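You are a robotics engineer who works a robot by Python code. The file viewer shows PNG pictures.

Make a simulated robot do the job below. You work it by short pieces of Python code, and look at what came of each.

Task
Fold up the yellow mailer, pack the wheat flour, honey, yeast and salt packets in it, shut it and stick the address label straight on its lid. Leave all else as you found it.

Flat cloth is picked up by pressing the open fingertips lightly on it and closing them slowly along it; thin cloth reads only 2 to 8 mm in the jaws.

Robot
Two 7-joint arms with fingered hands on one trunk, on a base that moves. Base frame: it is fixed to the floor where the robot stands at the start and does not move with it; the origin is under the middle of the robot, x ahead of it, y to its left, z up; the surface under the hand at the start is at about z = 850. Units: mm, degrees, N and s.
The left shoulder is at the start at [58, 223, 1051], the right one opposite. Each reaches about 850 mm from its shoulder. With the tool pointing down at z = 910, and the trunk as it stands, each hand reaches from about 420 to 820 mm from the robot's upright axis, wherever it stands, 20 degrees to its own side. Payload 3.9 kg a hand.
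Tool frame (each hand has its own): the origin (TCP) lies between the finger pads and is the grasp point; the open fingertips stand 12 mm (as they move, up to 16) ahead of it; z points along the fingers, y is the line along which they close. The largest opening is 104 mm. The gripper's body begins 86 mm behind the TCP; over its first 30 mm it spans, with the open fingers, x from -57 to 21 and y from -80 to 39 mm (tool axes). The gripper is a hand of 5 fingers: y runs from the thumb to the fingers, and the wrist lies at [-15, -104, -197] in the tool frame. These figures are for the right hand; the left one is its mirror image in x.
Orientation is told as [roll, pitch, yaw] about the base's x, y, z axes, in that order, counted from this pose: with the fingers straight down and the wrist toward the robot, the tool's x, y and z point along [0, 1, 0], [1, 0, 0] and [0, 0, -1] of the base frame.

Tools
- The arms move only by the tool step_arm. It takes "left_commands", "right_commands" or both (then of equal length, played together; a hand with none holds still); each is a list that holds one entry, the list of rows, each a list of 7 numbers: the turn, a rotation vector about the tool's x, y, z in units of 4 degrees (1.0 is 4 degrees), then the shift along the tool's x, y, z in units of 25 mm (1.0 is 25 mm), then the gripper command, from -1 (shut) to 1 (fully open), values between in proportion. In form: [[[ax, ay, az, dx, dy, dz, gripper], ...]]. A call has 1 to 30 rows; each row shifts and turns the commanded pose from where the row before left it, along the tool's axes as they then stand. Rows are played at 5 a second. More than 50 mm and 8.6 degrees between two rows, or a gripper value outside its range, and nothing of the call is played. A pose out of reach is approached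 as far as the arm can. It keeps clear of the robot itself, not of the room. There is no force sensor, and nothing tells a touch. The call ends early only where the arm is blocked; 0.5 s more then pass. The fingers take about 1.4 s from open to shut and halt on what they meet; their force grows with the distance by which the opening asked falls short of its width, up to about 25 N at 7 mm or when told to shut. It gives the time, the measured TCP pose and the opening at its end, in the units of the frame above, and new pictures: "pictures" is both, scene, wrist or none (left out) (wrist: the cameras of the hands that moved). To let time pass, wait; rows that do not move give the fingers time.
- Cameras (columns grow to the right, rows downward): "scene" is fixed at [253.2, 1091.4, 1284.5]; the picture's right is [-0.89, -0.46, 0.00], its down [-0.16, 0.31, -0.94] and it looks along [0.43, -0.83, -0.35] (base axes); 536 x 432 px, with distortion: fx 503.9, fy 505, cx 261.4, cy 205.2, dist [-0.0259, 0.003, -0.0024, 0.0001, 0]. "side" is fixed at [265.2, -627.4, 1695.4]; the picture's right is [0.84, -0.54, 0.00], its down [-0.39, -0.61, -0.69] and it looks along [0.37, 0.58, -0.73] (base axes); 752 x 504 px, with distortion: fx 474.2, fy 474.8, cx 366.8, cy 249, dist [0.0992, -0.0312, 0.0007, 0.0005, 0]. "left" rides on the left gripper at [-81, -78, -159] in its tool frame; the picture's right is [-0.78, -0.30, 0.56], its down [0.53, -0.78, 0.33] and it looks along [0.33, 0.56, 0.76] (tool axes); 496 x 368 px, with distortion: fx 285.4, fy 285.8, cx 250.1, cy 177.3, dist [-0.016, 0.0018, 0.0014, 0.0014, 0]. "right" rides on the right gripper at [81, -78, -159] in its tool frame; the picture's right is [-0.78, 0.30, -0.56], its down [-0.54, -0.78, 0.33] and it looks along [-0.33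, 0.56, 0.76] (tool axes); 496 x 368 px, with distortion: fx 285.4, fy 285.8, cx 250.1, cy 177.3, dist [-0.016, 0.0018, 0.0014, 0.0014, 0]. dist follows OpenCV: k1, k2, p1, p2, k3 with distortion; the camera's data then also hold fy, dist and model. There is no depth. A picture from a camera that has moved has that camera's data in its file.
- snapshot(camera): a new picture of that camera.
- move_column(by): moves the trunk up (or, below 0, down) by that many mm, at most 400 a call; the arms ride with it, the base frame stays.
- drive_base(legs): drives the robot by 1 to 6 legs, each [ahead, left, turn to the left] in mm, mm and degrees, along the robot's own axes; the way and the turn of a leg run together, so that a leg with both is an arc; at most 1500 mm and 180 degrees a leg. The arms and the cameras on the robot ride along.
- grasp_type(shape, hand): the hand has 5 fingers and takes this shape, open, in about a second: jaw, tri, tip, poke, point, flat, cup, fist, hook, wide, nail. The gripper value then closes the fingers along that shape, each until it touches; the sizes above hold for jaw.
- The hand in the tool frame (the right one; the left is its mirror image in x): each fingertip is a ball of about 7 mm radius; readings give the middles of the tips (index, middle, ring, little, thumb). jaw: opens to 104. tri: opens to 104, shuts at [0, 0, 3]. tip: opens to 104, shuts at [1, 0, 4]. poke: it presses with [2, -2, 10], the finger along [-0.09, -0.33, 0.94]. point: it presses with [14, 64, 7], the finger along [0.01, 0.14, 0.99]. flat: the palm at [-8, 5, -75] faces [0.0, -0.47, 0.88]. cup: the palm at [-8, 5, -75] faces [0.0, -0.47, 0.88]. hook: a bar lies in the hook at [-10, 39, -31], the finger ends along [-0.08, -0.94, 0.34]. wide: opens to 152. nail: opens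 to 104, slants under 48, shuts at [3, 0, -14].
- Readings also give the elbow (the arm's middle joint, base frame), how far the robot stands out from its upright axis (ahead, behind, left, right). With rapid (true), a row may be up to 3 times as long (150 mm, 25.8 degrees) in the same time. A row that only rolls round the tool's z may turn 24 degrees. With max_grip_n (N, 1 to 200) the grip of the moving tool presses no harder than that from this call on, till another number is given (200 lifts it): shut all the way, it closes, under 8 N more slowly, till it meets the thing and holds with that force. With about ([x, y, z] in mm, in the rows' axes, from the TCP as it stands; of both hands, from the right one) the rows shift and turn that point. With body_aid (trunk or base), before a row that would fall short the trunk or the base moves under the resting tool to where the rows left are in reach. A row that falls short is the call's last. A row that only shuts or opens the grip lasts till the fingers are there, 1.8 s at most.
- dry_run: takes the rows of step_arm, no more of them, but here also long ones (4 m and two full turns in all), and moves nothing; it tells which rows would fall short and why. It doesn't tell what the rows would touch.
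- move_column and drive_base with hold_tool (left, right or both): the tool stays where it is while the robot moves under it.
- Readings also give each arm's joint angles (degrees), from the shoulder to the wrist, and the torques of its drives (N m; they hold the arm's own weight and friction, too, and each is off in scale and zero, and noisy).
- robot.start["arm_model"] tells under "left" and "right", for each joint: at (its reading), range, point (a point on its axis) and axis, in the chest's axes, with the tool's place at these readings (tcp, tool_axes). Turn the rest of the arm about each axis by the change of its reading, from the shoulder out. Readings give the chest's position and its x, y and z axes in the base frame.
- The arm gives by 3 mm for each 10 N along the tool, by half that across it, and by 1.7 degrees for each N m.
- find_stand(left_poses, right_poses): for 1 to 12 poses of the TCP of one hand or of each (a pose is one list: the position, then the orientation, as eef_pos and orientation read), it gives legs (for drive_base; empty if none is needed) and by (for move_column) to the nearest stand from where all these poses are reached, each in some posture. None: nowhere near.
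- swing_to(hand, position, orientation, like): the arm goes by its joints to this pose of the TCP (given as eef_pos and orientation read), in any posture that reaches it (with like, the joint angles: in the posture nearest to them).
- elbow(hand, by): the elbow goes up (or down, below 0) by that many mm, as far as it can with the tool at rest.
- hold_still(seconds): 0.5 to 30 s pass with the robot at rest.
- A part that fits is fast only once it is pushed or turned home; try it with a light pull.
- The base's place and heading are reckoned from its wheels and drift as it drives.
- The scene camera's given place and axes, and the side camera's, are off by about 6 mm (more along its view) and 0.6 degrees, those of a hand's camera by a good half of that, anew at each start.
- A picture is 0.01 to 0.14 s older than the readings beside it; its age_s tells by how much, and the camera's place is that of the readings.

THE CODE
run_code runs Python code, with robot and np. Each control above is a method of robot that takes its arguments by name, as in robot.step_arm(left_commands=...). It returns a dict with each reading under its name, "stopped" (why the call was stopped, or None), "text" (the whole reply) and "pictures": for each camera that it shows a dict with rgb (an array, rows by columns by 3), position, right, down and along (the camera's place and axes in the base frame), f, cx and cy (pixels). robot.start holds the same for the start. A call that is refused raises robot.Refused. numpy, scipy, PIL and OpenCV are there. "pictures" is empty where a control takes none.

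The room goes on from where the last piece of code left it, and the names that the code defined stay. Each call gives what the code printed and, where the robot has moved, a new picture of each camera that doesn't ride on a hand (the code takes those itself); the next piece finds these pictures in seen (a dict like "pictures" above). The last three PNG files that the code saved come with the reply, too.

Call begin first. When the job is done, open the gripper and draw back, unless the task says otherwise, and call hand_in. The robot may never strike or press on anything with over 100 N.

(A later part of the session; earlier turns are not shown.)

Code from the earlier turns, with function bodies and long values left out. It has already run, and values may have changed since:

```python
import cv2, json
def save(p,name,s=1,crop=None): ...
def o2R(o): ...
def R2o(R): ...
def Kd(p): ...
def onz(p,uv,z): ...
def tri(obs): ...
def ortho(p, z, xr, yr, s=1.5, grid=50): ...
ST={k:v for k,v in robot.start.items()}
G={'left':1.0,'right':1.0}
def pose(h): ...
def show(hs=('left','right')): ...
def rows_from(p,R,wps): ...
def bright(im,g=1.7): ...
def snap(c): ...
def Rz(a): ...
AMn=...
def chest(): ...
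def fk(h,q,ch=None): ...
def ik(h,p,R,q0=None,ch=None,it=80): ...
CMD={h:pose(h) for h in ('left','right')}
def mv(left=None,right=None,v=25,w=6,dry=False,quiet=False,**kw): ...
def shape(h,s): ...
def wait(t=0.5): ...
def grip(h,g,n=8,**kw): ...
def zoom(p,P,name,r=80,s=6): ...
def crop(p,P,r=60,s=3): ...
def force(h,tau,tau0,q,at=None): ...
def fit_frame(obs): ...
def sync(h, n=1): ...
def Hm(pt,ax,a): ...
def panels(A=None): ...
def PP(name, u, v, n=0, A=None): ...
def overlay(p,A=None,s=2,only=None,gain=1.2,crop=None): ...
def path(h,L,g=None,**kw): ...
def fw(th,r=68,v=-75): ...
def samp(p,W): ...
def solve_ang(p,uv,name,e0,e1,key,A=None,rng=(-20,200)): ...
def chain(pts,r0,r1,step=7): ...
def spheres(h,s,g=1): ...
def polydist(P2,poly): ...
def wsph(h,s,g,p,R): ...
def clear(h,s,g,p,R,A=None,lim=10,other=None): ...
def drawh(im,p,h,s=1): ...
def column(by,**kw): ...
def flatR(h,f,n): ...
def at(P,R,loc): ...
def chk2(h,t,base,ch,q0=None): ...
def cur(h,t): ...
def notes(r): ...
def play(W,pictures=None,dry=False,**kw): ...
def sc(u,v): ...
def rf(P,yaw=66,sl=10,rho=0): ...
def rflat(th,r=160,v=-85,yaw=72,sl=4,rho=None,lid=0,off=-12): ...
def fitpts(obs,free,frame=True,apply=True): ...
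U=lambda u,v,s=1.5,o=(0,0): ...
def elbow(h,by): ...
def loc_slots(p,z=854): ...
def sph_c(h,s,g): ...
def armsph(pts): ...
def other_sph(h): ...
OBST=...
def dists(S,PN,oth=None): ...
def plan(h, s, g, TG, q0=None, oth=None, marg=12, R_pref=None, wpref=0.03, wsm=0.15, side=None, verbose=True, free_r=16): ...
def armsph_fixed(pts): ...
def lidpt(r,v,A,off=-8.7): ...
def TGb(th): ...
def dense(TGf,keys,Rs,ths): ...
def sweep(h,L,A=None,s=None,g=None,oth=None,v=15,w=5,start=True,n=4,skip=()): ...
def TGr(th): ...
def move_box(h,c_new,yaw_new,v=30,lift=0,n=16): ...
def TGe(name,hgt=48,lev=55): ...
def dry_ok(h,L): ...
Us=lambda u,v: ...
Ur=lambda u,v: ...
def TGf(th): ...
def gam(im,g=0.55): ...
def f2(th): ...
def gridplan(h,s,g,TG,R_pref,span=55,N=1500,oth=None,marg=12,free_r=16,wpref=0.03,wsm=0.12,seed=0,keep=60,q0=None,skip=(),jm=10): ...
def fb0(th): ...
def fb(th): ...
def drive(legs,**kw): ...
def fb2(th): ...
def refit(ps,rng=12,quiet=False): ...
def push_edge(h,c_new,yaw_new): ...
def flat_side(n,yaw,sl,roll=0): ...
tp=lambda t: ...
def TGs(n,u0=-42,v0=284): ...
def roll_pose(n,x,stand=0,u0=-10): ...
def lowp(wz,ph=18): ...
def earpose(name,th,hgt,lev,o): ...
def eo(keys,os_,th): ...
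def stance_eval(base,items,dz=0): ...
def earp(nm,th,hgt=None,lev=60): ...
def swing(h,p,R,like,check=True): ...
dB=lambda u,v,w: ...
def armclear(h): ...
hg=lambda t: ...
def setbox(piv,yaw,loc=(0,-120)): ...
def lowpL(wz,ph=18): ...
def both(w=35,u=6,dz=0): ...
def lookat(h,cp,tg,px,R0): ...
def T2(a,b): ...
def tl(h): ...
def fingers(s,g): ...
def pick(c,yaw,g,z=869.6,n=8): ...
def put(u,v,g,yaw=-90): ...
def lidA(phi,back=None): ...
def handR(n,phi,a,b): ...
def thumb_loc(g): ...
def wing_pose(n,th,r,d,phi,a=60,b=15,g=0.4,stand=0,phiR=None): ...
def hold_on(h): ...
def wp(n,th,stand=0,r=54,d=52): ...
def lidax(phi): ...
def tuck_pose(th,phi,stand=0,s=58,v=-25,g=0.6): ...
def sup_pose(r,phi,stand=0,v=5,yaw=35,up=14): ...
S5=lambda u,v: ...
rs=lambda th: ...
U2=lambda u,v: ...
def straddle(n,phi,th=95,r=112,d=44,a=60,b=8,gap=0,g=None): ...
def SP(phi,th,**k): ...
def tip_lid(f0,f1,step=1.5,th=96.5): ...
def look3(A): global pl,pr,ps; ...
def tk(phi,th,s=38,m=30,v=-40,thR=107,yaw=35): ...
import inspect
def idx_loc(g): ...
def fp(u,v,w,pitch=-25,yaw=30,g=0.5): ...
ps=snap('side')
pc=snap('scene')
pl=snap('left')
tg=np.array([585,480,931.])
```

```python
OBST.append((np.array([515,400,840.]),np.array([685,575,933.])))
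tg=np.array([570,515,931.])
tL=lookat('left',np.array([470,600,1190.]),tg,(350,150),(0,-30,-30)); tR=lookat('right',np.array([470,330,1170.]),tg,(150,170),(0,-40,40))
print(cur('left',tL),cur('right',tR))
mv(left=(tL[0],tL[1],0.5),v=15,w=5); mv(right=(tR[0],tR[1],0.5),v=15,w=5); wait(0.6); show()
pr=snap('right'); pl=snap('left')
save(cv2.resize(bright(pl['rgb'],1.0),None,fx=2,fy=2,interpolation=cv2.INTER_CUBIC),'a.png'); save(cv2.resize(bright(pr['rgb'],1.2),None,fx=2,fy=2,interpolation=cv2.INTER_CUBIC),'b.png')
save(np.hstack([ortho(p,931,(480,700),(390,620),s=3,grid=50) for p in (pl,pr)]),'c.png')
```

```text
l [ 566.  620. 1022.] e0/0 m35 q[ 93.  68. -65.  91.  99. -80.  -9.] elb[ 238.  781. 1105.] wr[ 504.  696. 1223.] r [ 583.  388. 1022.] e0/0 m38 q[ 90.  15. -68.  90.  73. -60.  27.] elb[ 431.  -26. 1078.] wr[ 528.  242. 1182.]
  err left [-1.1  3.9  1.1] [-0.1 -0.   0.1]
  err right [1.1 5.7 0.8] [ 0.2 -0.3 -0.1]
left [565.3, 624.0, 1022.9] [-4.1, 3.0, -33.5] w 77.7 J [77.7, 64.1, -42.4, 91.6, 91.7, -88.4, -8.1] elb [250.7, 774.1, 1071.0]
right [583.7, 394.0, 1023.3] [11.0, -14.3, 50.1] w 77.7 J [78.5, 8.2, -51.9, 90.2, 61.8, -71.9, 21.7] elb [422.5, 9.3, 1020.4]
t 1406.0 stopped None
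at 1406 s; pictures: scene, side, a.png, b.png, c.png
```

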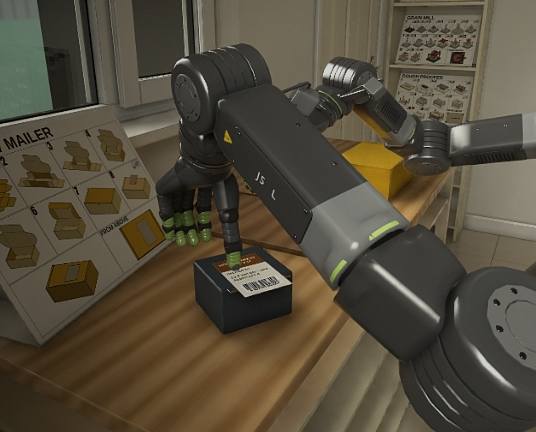

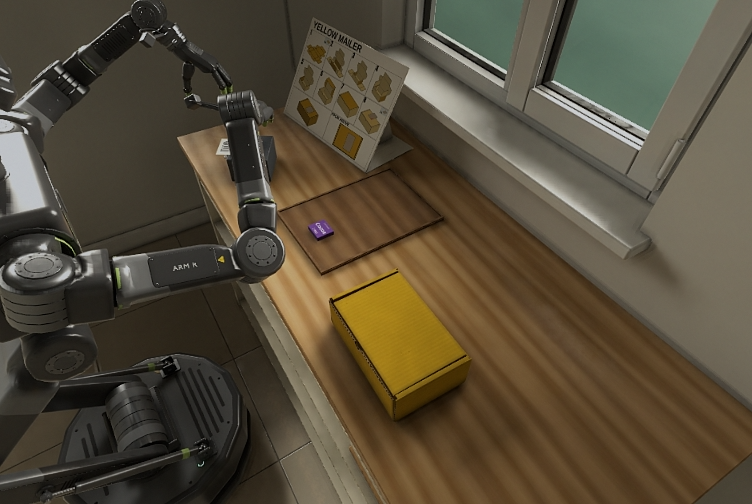

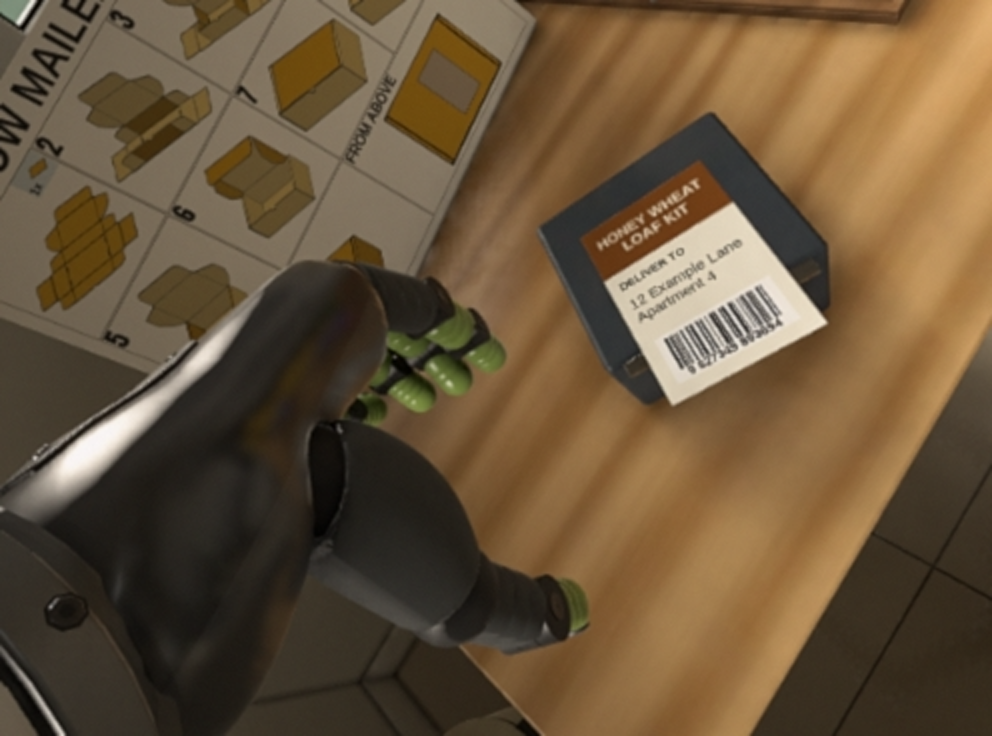

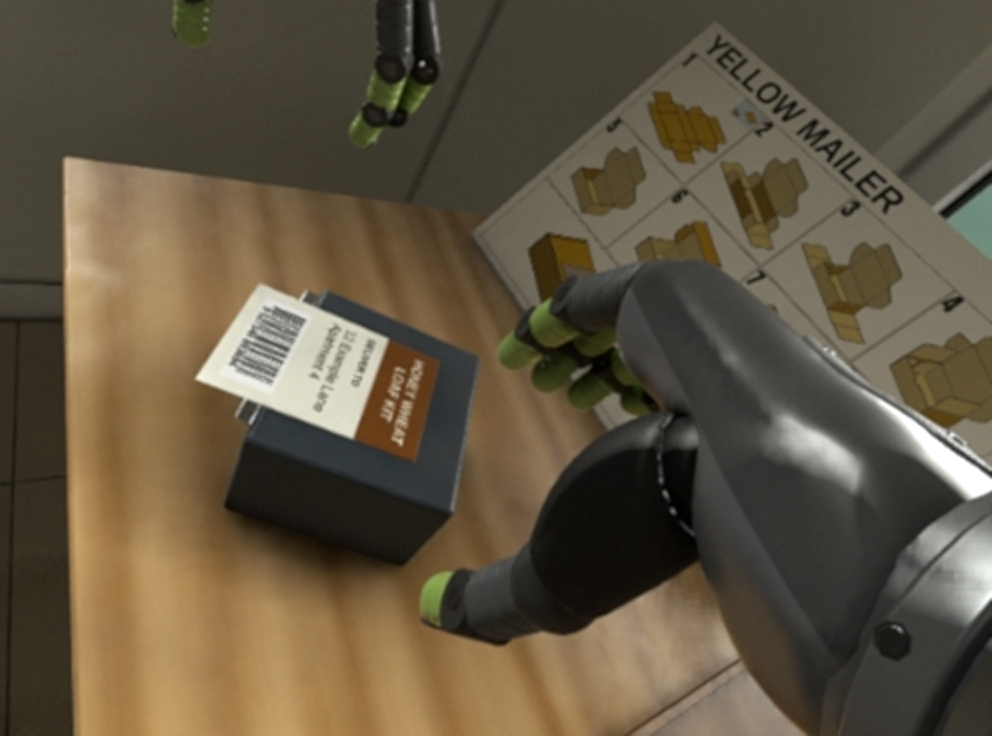

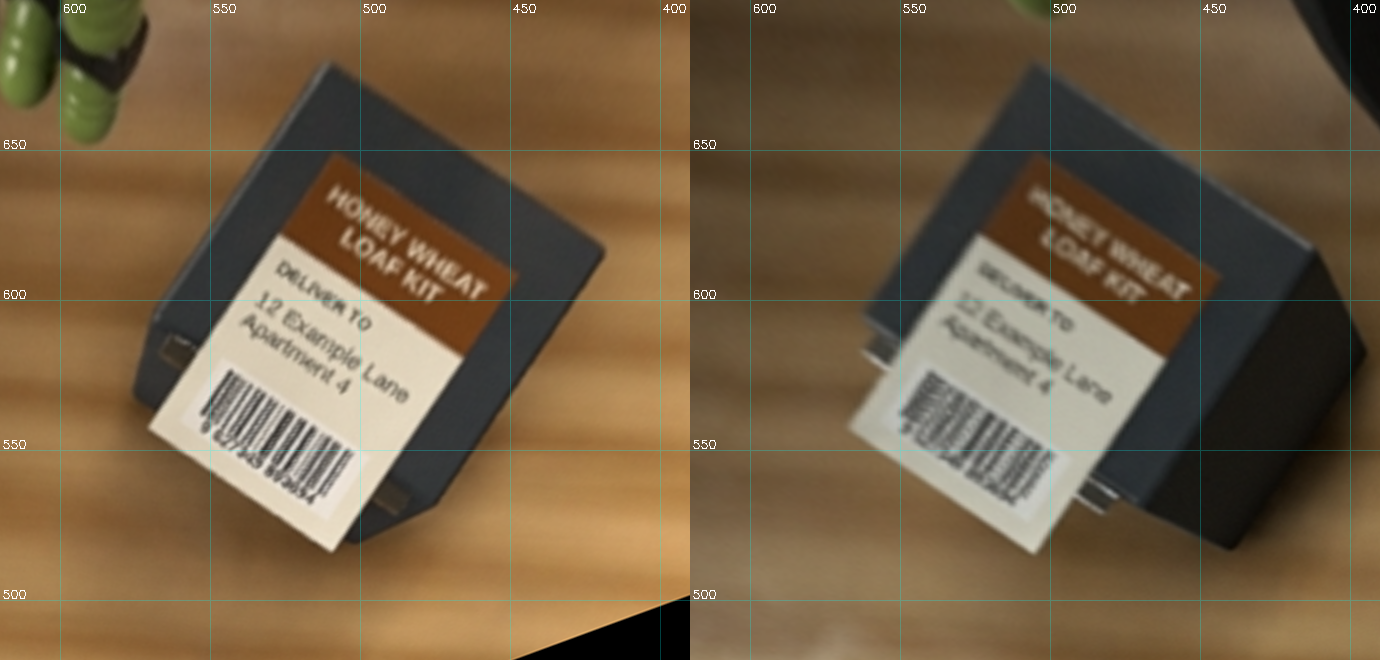

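```python
save(cv2.resize(bright(pl['rgb'],1.3)[45:215,260:430],None,fx=6,fy=6,interpolation=cv2.INTER_CUBIC),'a.png')
save(cv2.resize(bright(pr['rgb'],1.7)[130:290,85:250],None,fx=6,fy=6,interpolation=cv2.INTER_CUBIC),'b.png')
PL1,PR1=pl,pr
for a,b in zip([(581,239),(701,160),(827,321),(673,405)],[(434,357),(415,460),(195,378),(261,283)]):
    print(tri([(pl,U2(*a)),(pr,U2(*b))]))
```

```text
(array([648.31855837, 508.54658873, 930.19690707]), [array([0.4, 0.2]), array([ 0.4, -0.1])])
(array([609.73695631, 444.97648254, 927.78809933]), [array([-0.6, -0.4]), array([-0.7,  0.3])])
(array([516.62376649, 507.76728181, 928.12408401]), [array([0.4, 0.2]), array([ 0.4, -0. ])])
(array([558.88250132, 570.01703026, 927.96983755]), [array([-0.6, -0.4]), array([-0.6,  0.1])])
at 1406 s; pictures: a.png, b.png
```

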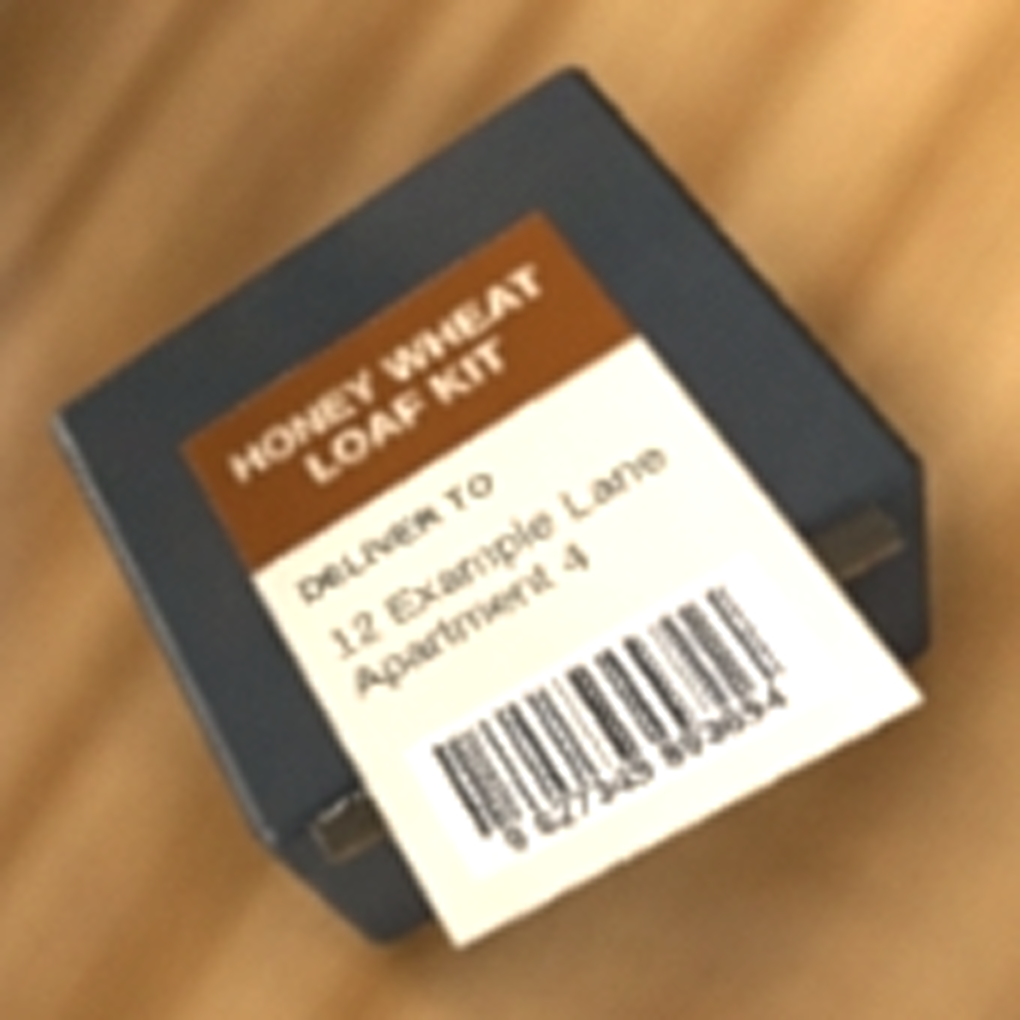

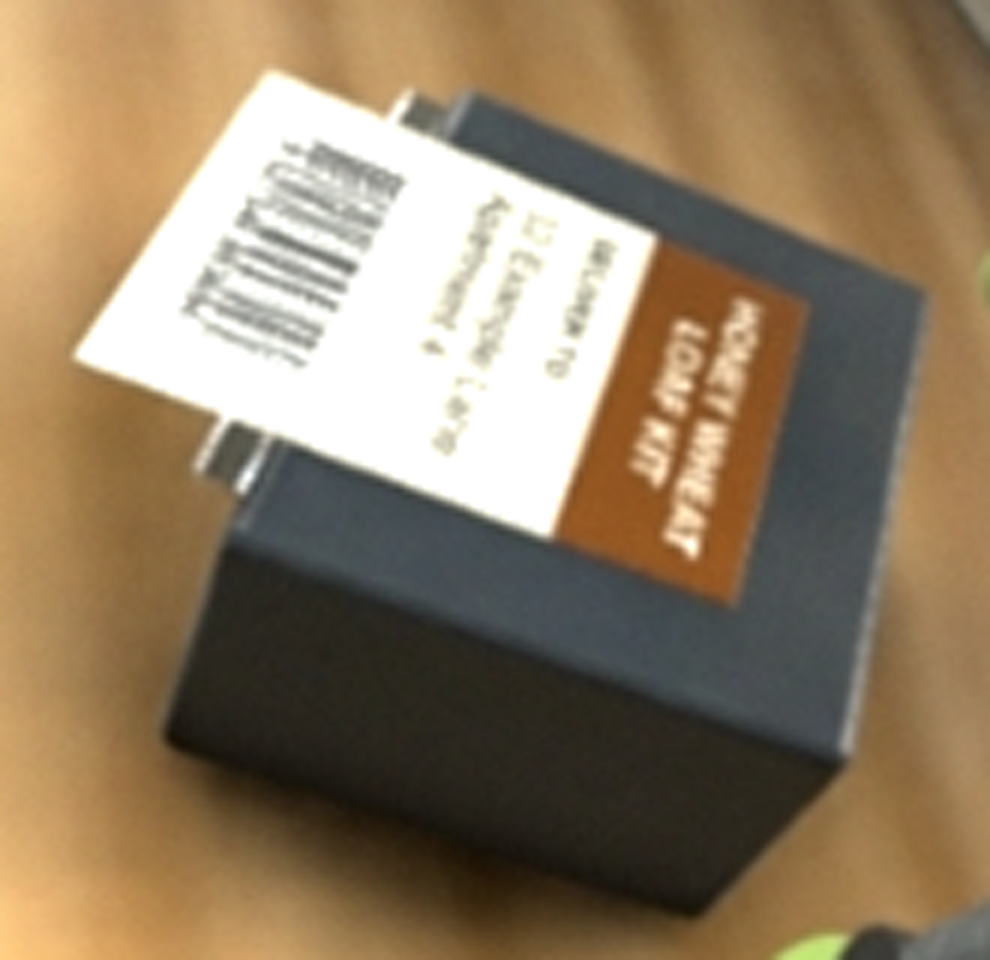

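```python
cs=[tri([(PL1,U(*a,6,(260,45))),(PR1,U(*b,6,(85,130)))]) for a,b in zip([(180,443),(541,208),(927,700),(458,952),(325,860),(905,545),(52,418),(575,66),(922,462),(262,840)],[(808,300),(737,607),(72,355),(270,68),(410,88),(193,468),(932,288),(850,762),(230,540),(470,88)])]
LC=np.mean([c[0] for c in cs[:4]],0); d=cs[0][0]+cs[1][0]-cs[2][0]-cs[3][0]; e=cs[0][0]+cs[3][0]-cs[1][0]-cs[2][0]; LY=np.degrees(np.arctan2(d[1],d[0])); print(LC,LY,np.degrees(np.arctan2(e[1],e[0]))-90,np.linalg.norm(d)/2,np.linalg.norm(e)/2)
for c in cs: print((Rz(-LY)@(c[0]-LC)).round(1),c[1])
# card look
tgc=np.array([865,385,905.])
t=lookat('right',np.array([660,330,1050.]),tgc,(170,140),(0,-60,20)); print(R2o(t[1]).round(),cur('right',t))
t=lookat('right',np.array([620,330,1080.]),tgc,(170,140),(0,-60,20)); print(R2o(t[1]).round(),cur('right',t))
```

```text
[584.10805482 507.63598997 927.71427216] -34.301001128513704 -33.63259389241514 113.3412462292321 75.50686125800286
[55.9 37.5  0.9] [array([-0., -0.]), array([-0. ,  0.1])]
[ 57.5 -37.5  -0.7] [array([-0.3, -0.2]), array([-0.3,  0.2])]
[-56.6 -38.   -0.1] [array([0.2, 0.1]), array([0.2, 0. ])]
[-56.7  38.   -0.2] [array([-0.4, -0.2]), array([-0.4,  0.1])]
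[-32.5  49.5  -0.8] [array([0.1, 0.1]), array([0.1, 0. ])]
[-32.8 -48.8  -1.6] [array([-0.3, -0.1]), array([-0.3,  0.1])]
[81.9 58.  -1.7] [array([-0.6, -0.4]), array([-0.6,  0.3])]
[ 83.5 -57.3  -3.3] [array([-0.7, -0.4]), array([-0.7,  0.3])]
[-22.5 -58.2  -1.8] [array([0.1, 0. ]), array([0.1, 0. ])]
[-22.8  57.8  -2.2] [array([-0.1, -0.1]), array([-0.1,  0.1])]
[  1. -22.  17.] r [810. 293. 931.] e0/0 m30 q[ 81.   7. -66.  56.  33. -48.  39.] elb[ 428.   26. 1032.] wr[ 651.  227. 1074.]
[  0. -22.  15.] r [768. 287. 961.] e0/0 m35 q[ 82.  12. -67.  72.  31. -60.  47.] elb[ 426.   -6. 1037.] wr[ 608.  227. 1105.]
at 1406 s; pictures: none, as the robot has not moved
```

```python
LY=-34.0
tgc=np.array([870,400,940.])
t=lookat('right',np.array([590,320,1100.]),tgc,(170,200),(0,-60,20)); print(R2o(t[1]).round(),cur('right',t))
sweep('right',[t])
mv(right=(t[0],t[1],0.5),v=15,w=5); wait(0.6)
pr=snap('right'); save(cv2.resize(bright(pr['rgb'],1.3),None,fx=2,fy=2,interpolation=cv2.INTER_CUBIC),'a.png')
```

```text
[  6. -38.  20.] r [ 766.  314. 1016.] e0/0 m37 q[ 76.  14. -59.  80.  21. -48.  48.] elb[ 417.  -17. 1009.] wr[ 587.  214. 1106.]
sweep right [(82.1, 'obst4', 'thumb', 0)]
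  err right [1.7 5.4 2. ] [ 0.2 -0.2  0.2]
at 1410 s; pictures: scene, side, a.png
```

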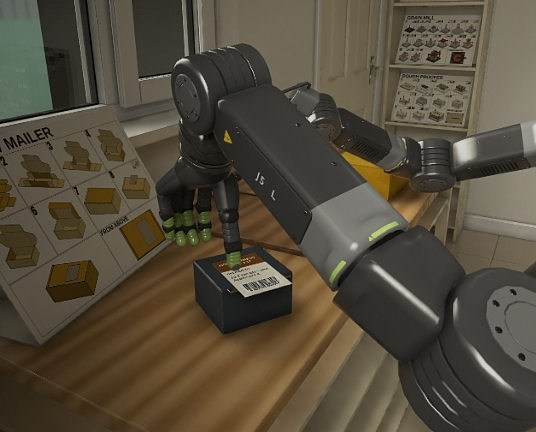

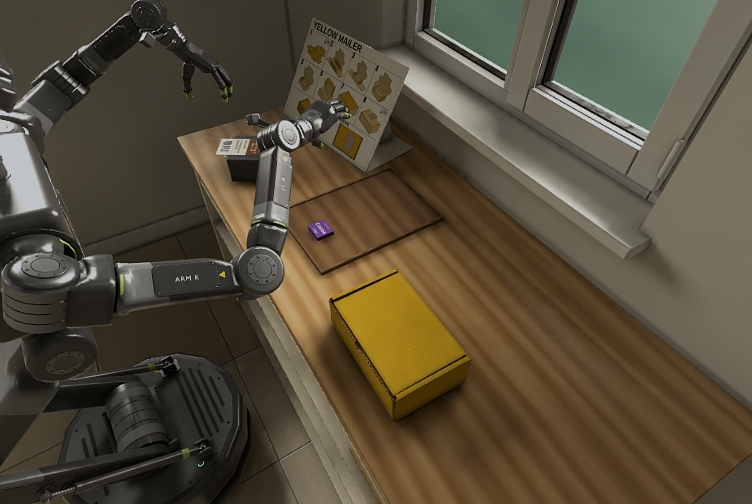

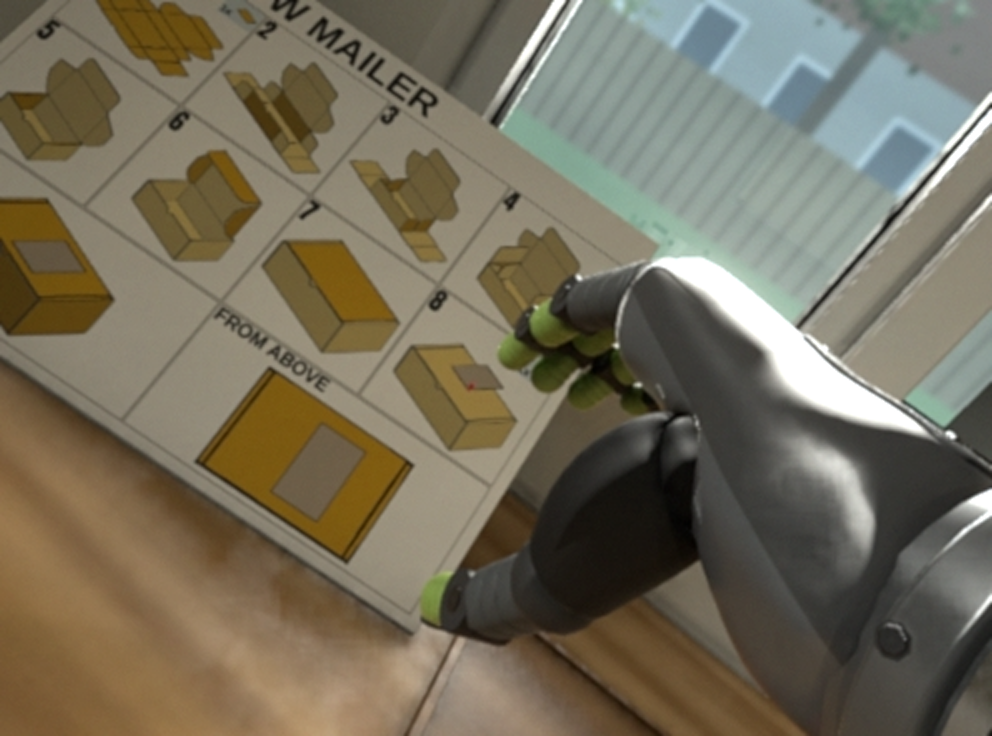

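```python
Kc,dc=Kd(pr); und=cv2.undistort(pr['rgb'],Kc,dc)
src=np.array([U2(272,367),U2(412,465),U2(347,562),U2(197,462)],np.float32)
src=cv2.undistortPoints(src[:,None].astype(np.float64),Kc,dc,P=Kc)[:,0].astype(np.float32)
s=3; dst=np.array([[0,0],[246,0],[246,158],[0,158]],np.float32)*s+60
H=cv2.getPerspectiveTransform(src,dst.astype(np.float32)); im=cv2.warpPerspective(bright(und,1.5),H,(246*s+120,158*s+120),flags=cv2.INTER_CUBIC); save(im,'a.png')
save(cv2.resize(bright(pr['rgb'],1.7)[85:185,0:70],None,fx=8,fy=8,interpolation=cv2.INTER_CUBIC),'b.png')
save(cv2.resize(bright(pr['rgb'],1.7)[160:235,190:270],None,fx=9,fy=9,interpolation=cv2.INTER_CUBIC),'c.png')
```

```text
at 1410 s; pictures: a.png, b.png, c.png
```

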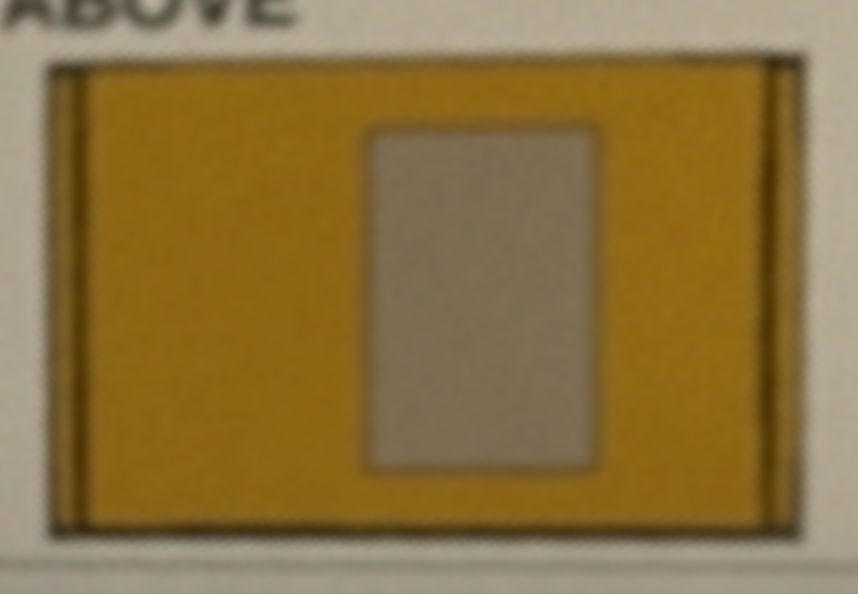

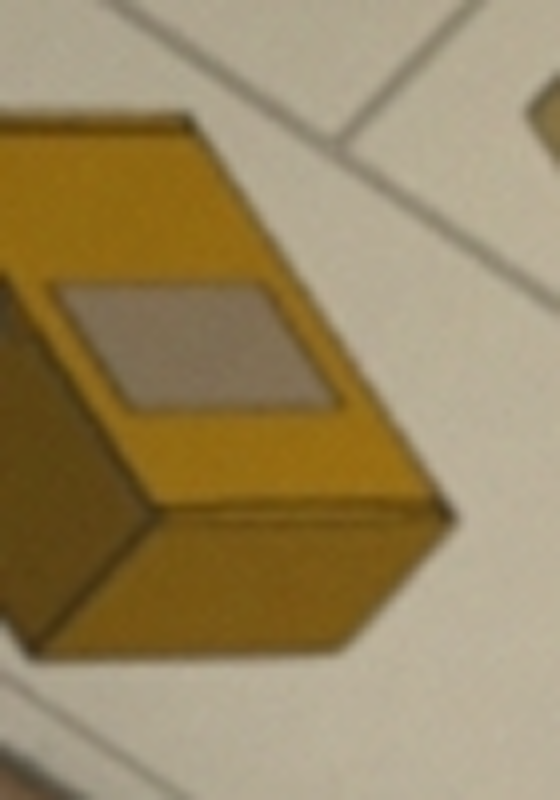

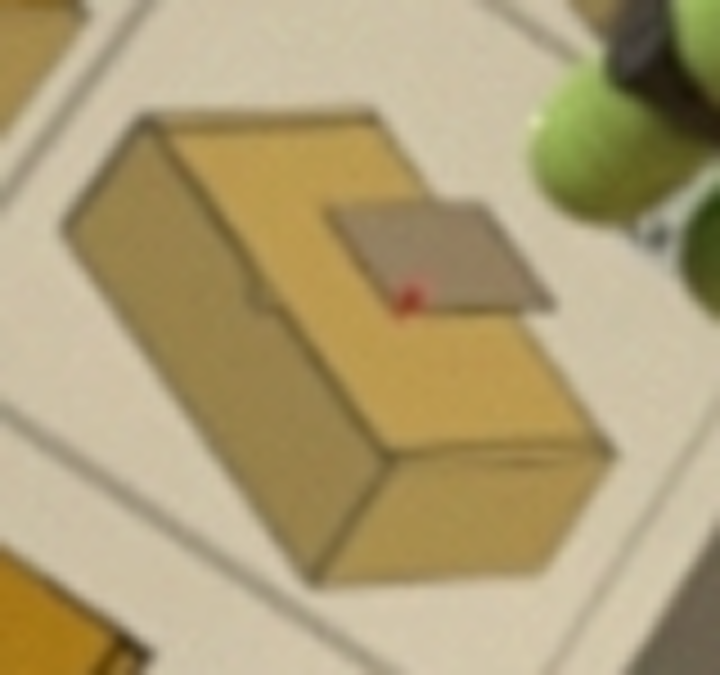

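```python
mv(right=(tR[0],tR[1],0.5),v=15,w=5,quiet=True)
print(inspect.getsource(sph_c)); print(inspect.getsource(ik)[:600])
im=np.full((520,1500,3),255,np.uint8)
for k,(s_,g_) in enumerate((('jaw',-1),('tri',-1),('jaw',-0.4))):
    S,N=sph_c('left',s_,g_); R=o2R([0,-78,0]); P=S[:,:3]@R.T
    for p,r,n in zip(P,S[:,3],N):
        col={'thumb':(255,0,0),'index':(0,150,0),'middle':(0,0,255),'ring':(200,0,200),'little':(200,150,0)}.get(str(n),(120,120,120))
        cv2.circle(im,(int(k*500+440+p[0]*2),int(200-p[2]*2)),int(r*2),col,1)
    cv2.line(im,(k*500,200),(k*500+499,200),(0,0,0),1); cv2.line(im,(k*500,352),(k*500+499,352),(0,0,0),1)
save(im,'a.png')
def LP(a,b,c): return LC+Rz(LY)@np.array([a,b,c],float)
for base in ((66,258,0),(0,258,0),(-60,300,0),(-60,400,0),(-20,450,-15),(0,550,-30)):
  for dz in (0,-100):
    print(base,dz,stance_eval(base,[(f'p{pt}','left',(LP(-47,0,0),o2R([0,pt,LY]))) for pt in (-65,-78,-85)],dz=dz))
```

```text
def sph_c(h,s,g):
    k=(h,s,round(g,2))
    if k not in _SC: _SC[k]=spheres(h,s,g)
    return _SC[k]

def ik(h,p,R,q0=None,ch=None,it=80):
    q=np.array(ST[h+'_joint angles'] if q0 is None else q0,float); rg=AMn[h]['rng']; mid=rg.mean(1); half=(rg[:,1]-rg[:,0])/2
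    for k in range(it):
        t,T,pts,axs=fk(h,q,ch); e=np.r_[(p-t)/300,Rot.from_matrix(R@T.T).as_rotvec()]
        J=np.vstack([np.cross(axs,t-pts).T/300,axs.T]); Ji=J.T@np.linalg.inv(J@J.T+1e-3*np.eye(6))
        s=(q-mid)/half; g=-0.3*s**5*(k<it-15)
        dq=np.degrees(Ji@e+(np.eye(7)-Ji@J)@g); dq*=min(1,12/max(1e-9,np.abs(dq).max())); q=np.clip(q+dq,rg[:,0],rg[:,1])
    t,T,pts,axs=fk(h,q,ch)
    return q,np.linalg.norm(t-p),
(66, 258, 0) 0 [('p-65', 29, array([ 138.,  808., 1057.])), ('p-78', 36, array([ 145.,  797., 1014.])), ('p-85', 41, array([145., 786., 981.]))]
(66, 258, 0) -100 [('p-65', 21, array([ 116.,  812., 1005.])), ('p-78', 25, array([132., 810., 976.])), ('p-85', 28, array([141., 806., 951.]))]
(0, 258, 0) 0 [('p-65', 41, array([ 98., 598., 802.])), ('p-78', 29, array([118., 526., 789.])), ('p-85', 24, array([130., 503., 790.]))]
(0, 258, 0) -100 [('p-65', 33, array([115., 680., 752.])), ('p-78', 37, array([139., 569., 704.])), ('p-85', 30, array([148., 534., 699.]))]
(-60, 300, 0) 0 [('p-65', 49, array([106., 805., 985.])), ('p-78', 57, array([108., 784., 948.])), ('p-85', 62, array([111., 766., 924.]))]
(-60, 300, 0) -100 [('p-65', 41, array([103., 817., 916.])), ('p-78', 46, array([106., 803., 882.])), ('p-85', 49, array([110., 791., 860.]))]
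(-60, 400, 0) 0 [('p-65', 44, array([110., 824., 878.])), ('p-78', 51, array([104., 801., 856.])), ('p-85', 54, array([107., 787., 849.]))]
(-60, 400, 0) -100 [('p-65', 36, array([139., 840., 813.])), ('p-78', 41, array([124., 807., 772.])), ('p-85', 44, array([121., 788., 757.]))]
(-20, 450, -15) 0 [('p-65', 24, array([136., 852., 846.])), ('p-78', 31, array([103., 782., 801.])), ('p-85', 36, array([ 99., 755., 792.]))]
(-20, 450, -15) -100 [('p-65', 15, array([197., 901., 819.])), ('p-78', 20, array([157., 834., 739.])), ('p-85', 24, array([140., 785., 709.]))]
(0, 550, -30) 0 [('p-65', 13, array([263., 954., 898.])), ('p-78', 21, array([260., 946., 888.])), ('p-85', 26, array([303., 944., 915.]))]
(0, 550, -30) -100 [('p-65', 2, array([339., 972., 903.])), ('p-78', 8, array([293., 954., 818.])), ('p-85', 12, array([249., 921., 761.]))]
at 1413 s; pictures: scene, side, a.png
```

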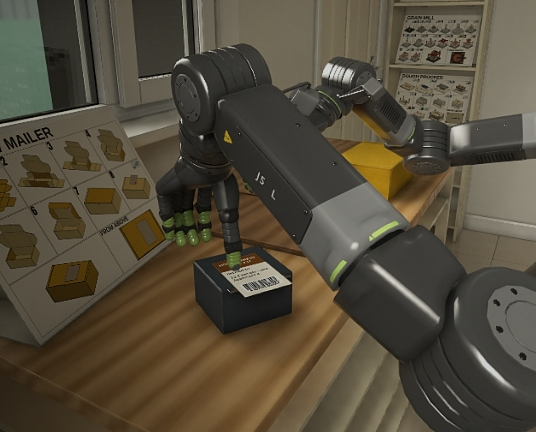

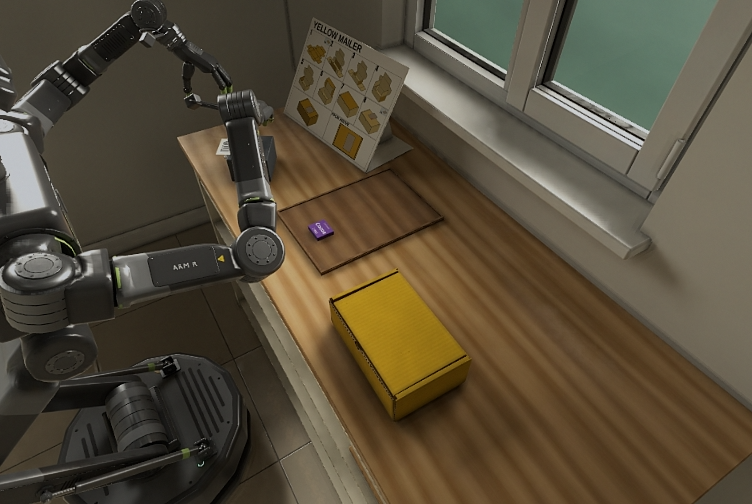

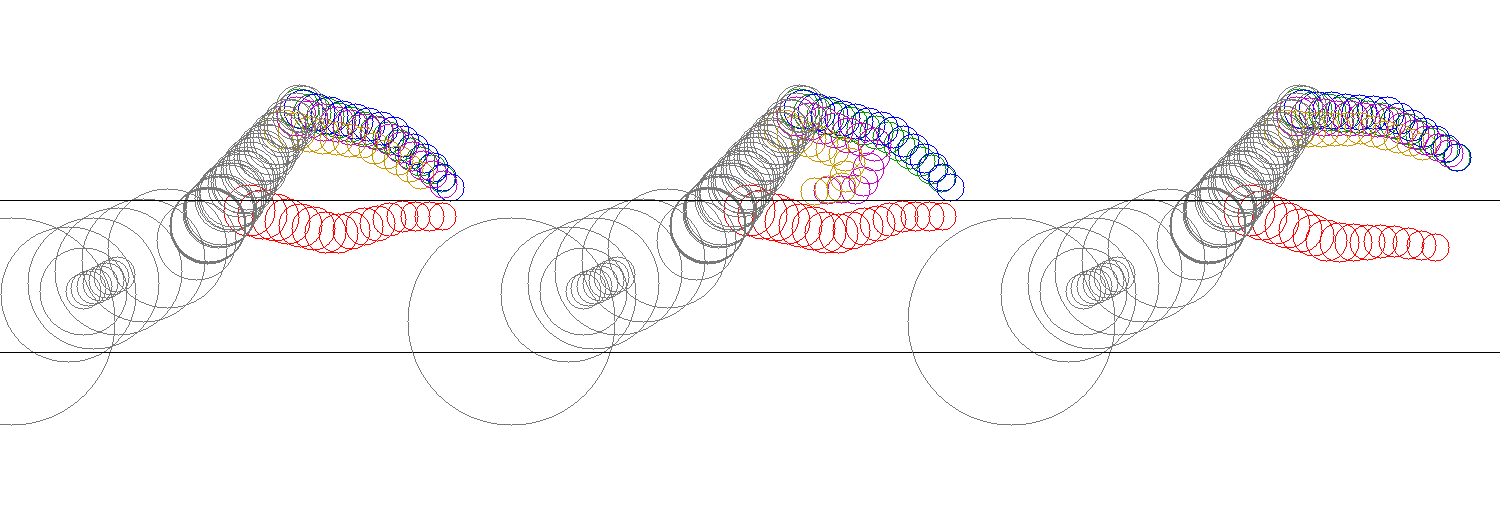

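```python
print(onz(PL1,np.array([U2(748,733),U2(990,325)]),851.5).round(), onz(PR1,np.array([U2(65,158),U2(76,730)]),851.5).round())
OBST[3]=(np.array([462.,300,0]),np.array([1070,830,851.5])); OBST.append((np.array([422.,-690,0]),np.array([1070,300,851.5])))
RL=o2R([0,-78,LY])
shape('left','tri'); grip('left',-0.3,6)
W=[(LP(-125,20,110),o2R([0,-45,LY])),(LP(-125,0,50),RL),(LP(-100,0,1),RL)]
for t in W: print(cur('left',t))
sweep('left',W+[(LP(-47,0,1),RL)],skip=('obst4',),n=5)
print(tl('left'))
```

```text
[[473. 688. 852.]
 [464. 455. 852.]] [[476. 766. 852.]
 [461. 390. 852.]]
l [ 492.  594. 1038.] e0/0 m19 q[ 119.  106. -109.  125.  133.  -21.  -46.] elb[  33.  805. 1069.] wr[ 323.  726. 1103.]
l [480. 578. 978.] e42/6 m0 q[ 166.  147. -147.  118.  145.  -39.  -92.] elb[ 23. 671. 845.] wr[303. 734. 944.]
l [501. 564. 929.] e99/13 m0 q[ 169.  147. -147.  113.  146.  -41. -100.] elb[ 34. 672. 842.] wr[312. 752. 933.]
sweep left [(25.8, 'obst3', 'wrist', 3)]
[[-9, 25, 4], [10, 25, 4], [25, -7, -55], [38, -9, -62], [0, -26, 4]]
at 1416 s; pictures: scene, side
```

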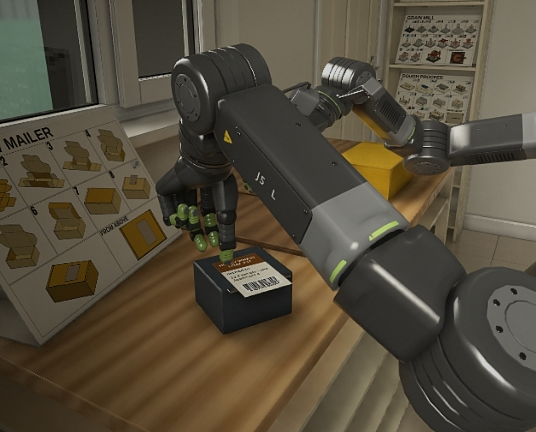

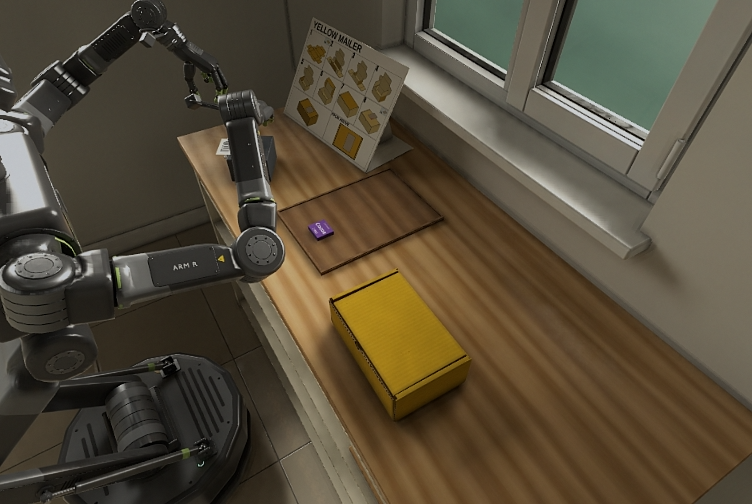

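```python
print(AMn['left']['rng'].tolist())
rng=np.random.default_rng(0)
def sols(h,t,base=None,dz=0,n=14):
    ch=chest(); bx,by,bh=ST['robot x, y, heading']; base=base or (bx,by,bh); Rb=Rz(base[2]-bh); c=(Rb@(ch[0]-[bx,by,0])+[base[0],base[1],dz],Rb@ch[1])
    rg=AMn[h]['rng']; out=[]
    for i in range(n):
        q0=rg.mean(1)+(rng.random(7)-.5)*(rg[:,1]-rg[:,0])*0.6
        q,e,ea,m,pts=ik(h,t[0],t[1],q0=q0,ch=c,it=70)
        if e<2 and ea<1: out.append((round(m),q.round().tolist(),pts[3].round().tolist()))
    return sorted(out,reverse=True)
for s in sols('left',(LP(-47,0,1),RL)): print(s)
print()
for s in sols('left',(LP(-47,0,1),RL),(-30,300,0)): print(s)
```

```text
[[-66.0, 170.0], [-23.0, 147.0], [-147.0, 147.0], [2.0, 144.0], [-164.0, 164.0], [-115.0, 115.0], [-172.0, 172.0]]
(36, [33.0, 76.0, -65.0, 108.0, 65.0, 54.0, -1.0], [151.0, 799.0, 1022.0])
(36, [1.0, 16.0, 21.0, 108.0, -55.0, 46.0, 92.0], [95.0, 582.0, 791.0])
(36, [-1.0, 22.0, 16.0, 108.0, -46.0, 41.0, 85.0], [84.0, 613.0, 803.0])
(36, [-2.0, 58.0, -13.0, 108.0, 34.0, 36.0, 21.0], [94.0, 761.0, 927.0])
(36, [-3.0, 31.0, 10.0, 108.0, -29.0, 35.0, 73.0], [76.0, 657.0, 826.0])
(28, [6.0, 5.0, 30.0, 108.0, 111.0, -58.0, -80.0], [124.0, 523.0, 779.0])
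(27, [7.0, 4.0, 31.0, 108.0, 111.0, -59.0, -80.0], [126.0, 520.0, 779.0])
(27, [7.0, 4.0, 31.0, 108.0, 111.0, -59.0, -80.0], [126.0, 519.0, 779.0])
(11, [-2.0, 59.0, -15.0, 108.0, -144.0, -37.0, -161.0], [96.0, 764.0, 932.0])
(6, [0.0, 63.0, -20.0, 108.0, -138.0, -39.0, -166.0], [104.0, 774.0, 948.0])
(0, [102.0, 70.0, -147.0, 108.0, 82.0, 75.0, -7.0], [225.0, 790.0, 1100.0])

(50, [56.0, 62.0, -80.0, 94.0, 70.0, 49.0, -1.0], [140.0, 807.0, 997.0])
(50, [35.0, 57.0, -50.0, 94.0, 52.0, 38.0, 8.0], [111.0, 793.0, 943.0])
(50, [28.0, 53.0, -40.0, 94.0, 42.0, 34.0, 14.0], [101.0, 782.0, 920.0])
(50, [18.0, 41.0, -18.0, 94.0, 5.0, 27.0, 42.0], [81.0, 737.0, 863.0])
(50, [16.0, 35.0, -11.0, 94.0, -12.0, 28.0, 55.0], [77.0, 713.0, 843.0])
(50, [16.0, 31.0, -6.0, 94.0, -24.0, 29.0, 64.0], [76.0, 695.0, 831.0])
(45, [15.0, 22.0, 3.0, 94.0, -45.0, 35.0, 80.0], [79.0, 651.0, 809.0])
(27, [20.0, 4.0, 21.0, 94.0, 106.0, -52.0, -86.0], [104.0, 555.0, 792.0])
(27, [19.0, 4.0, 21.0, 94.0, 107.0, -52.0, -86.0], [103.0, 558.0, 792.0])
(27, [19.0, 4.0, 21.0, 94.0, 107.0, -52.0, -86.0], [103.0, 557.0, 792.0])
(26, [20.0, 3.0, 22.0, 94.0, 105.0, -54.0, -85.0], [106.0, 550.0, 792.0])
at 1416 s; pictures: none, as the robot has not moved
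```

```python
OBST.append((np.array([790,290,850.]),np.array([1000,720,1250.])))
t=(LP(-110,0,110),RL)
for like in ([33,76,-65,108,65,54,-1],[10,70,-35,115,55,40,5]):
    q,e,ea,m,pts=ik('left',t[0],t[1],q0=like); print(q.round(),e,m,pts[3].round())
    q0=np.array(ST['left_joint angles'],float); print([fk('left',q0+(q-q0)*s,chest())[0].round().tolist() for s in np.linspace(0,1,7)])
```

```text
[ 33.  99. -60. 123.  73.  57.   4.] 2.7847474288855413e-13 20.5524939436514 [  92.  811. 1139.]
[[564.0, 624.0, 1024.0], [604.0, 624.0, 995.0], [624.0, 623.0, 980.0], [623.0, 615.0, 978.0], [599.0, 600.0, 988.0], [554.0, 583.0, 1008.0], [493.0, 569.0, 1038.0]]
[ 18. 101. -47. 123.  75.  60.   3.] 2.604892696897332e-13 20.554101868726192 [ 103.  810. 1154.]
[[564.0, 624.0, 1024.0], [602.0, 627.0, 991.0], [621.0, 630.0, 974.0], [619.0, 625.0, 973.0], [595.0, 610.0, 985.0], [552.0, 589.0, 1007.0], [493.0, 569.0, 1038.0]]
at 1416 s; pictures: none, as the robot has not moved
```

```python
mv(left=(CMD['left'][0]+[0,10,60],None),right=(CMD['right'][0]+[0,-30,20],None),quiet=True)
drive([[-70,20,0]]); 
for h in CMD: CMD[h]=pose(h)
t=(LP(-120,0,90),RL)
for like in ([33,76,-65,108,65,54,-1],[10,70,-35,115,55,40,5]):
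    q,e,ea,m,pts=ik('left',t[0],t[1],q0=like); print(q.round(),e,m,pts[3].round())
    q0=np.array(ST['left_joint angles'],float); print([fk('left',q0+(q-q0)*s,chest())[0].round().tolist() for s in np.linspace(0,1,7)])
show()
```

```text
left cmd err [-2.2  1.9  1.3]
right cmd err [-1.3  4.6  0.5]
base [-0.3, 278.4, 0.5]
[ 33.  85. -53. 114.  69.  46.   6.] 3.06111178766429e-13 30.20244746979742 [  61.  828. 1070.]
[[495.0, 651.0, 1083.0], [551.0, 647.0, 1045.0], [586.0, 644.0, 1019.0], [598.0, 635.0, 1004.0], [584.0, 618.0, 1000.0], [546.0, 595.0, 1004.0], [485.0, 575.0, 1018.0]]
[ 10.  81. -26. 114.  64.  42.   9.] 1.9691137908567693e-13 30.202160496228373 [  51.  826. 1047.]
[[495.0, 651.0, 1083.0], [549.0, 649.0, 1038.0], [583.0, 651.0, 1009.0], [594.0, 647.0, 995.0], [581.0, 633.0, 993.0], [545.0, 606.0, 1002.0], [485.0, 575.0, 1018.0]]
left [497.3, 652.7, 1083.2] [-4.1, 3.0, -33.5] w 35.5 J [86.9, 60.1, -41.4, 84.9, 91.3, -97.5, -8.7] elb [203.0, 778.1, 1093.3]
right [515.1, 383.9, 1042.8] [10.8, -14.2, 50.1] w 77.7 J [79.8, 11.6, -49.3, 92.3, 65.1, -74.6, 20.5] elb [350.0, 10.4, 1028.5]
t 1419.7 stopped None
at 1420 s; pictures: scene, side
```

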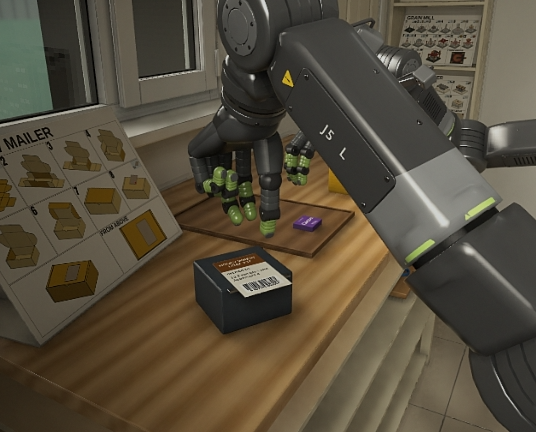

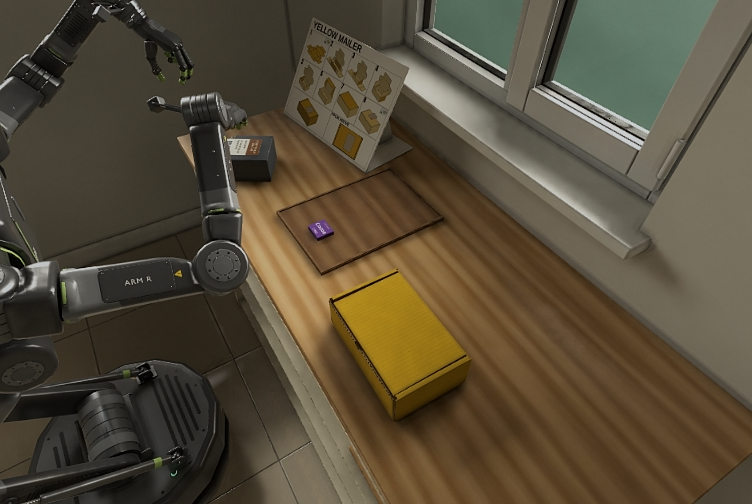

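```python
swing('left',t[0],t[1],[33,80,-55,112,68,48,4]); show()
pl=snap('left'); save(cv2.resize(pl['rgb'],None,fx=2,fy=2,interpolation=cv2.INTER_CUBIC),'a.png')
```

```text
swing [ 30.  85. -49. 114.  69.  46.   6.] [(45, 'obst4'), (118, 'obst3'), (124, 'other')] [290. 562. 957.] [ 621.  727. 1284.]
Traceback (most recent call last):
  File "code209", line 1, in <module>
    swing('left',t[0],t[1],[33,80,-55,112,68,48,4]); show()
    ~~~~~^^^^^^^^^^^^^^^^^^^^^^^^^^^^^^^^^^^^^^^^^^
  File "code111", line 10, in swing
    r=upd(robot.swing_to(hand=h,position=[float(x) for x in p],orientation=[float(x) for x in R2o(R)],like=[float(x) for x in q1])); wait(); CMD[h]=pose(h); print(r['stopped'],notes(r)); return r
          ~~~~~~~~~~~~~~^^^^^^^^^^^^^^^^^^^^^^^^^^^^^^^^^^^^^^^^^^^^^^^^^^^^^^^^^^^^^^^^^^^^^^^^^^^^^^^^^^^^^^^^^^^^^^^^^^^^^^^^^^
Refused: it found no way there; nothing moved
at 1420 s; pictures: scene, side
```

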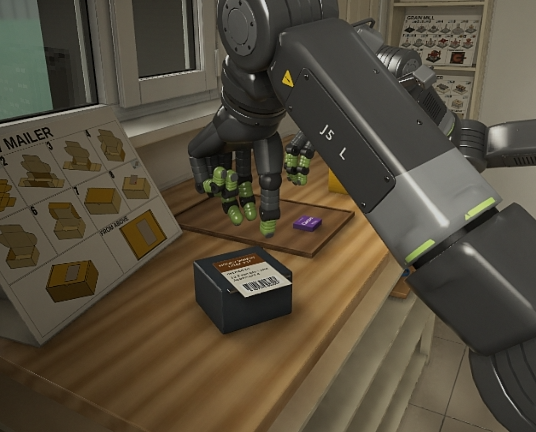

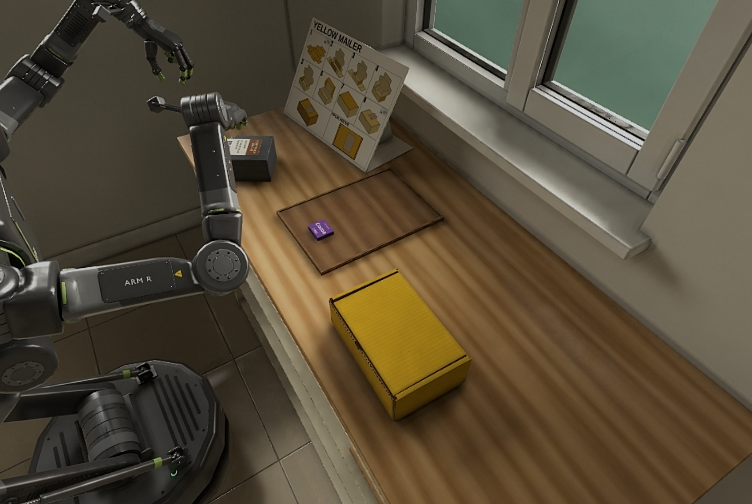

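```python
q0=np.array(ST['left_joint angles'],float); q1=ik('left',t[0],t[1],q0=[33,80,-55,112,68,48,4])[0]
Wp=[]
for s in np.linspace(0,1,29)[1:]:
    p,R,_,_=fk('left',q0+(q1-q0)*s,chest()); Wp.append((p+[0,0,30*np.sin(np.pi*s)],R,G['left']))
r=robot.dry_run(left_commands=[rows_from(*CMD['left'],Wp)]); print(r['text'])
```

```text
every row is in reach
left fingertips at the last pose, as now bent (base frame): [[487.0, 562.0, 1040.0], [497.0, 577.0, 1040.0], [452.0, 626.0, 1021.0], [453.0, 640.0, 1021.0], [482.0, 576.0, 990.0]]
at 1420 s; pictures: scene, side
```

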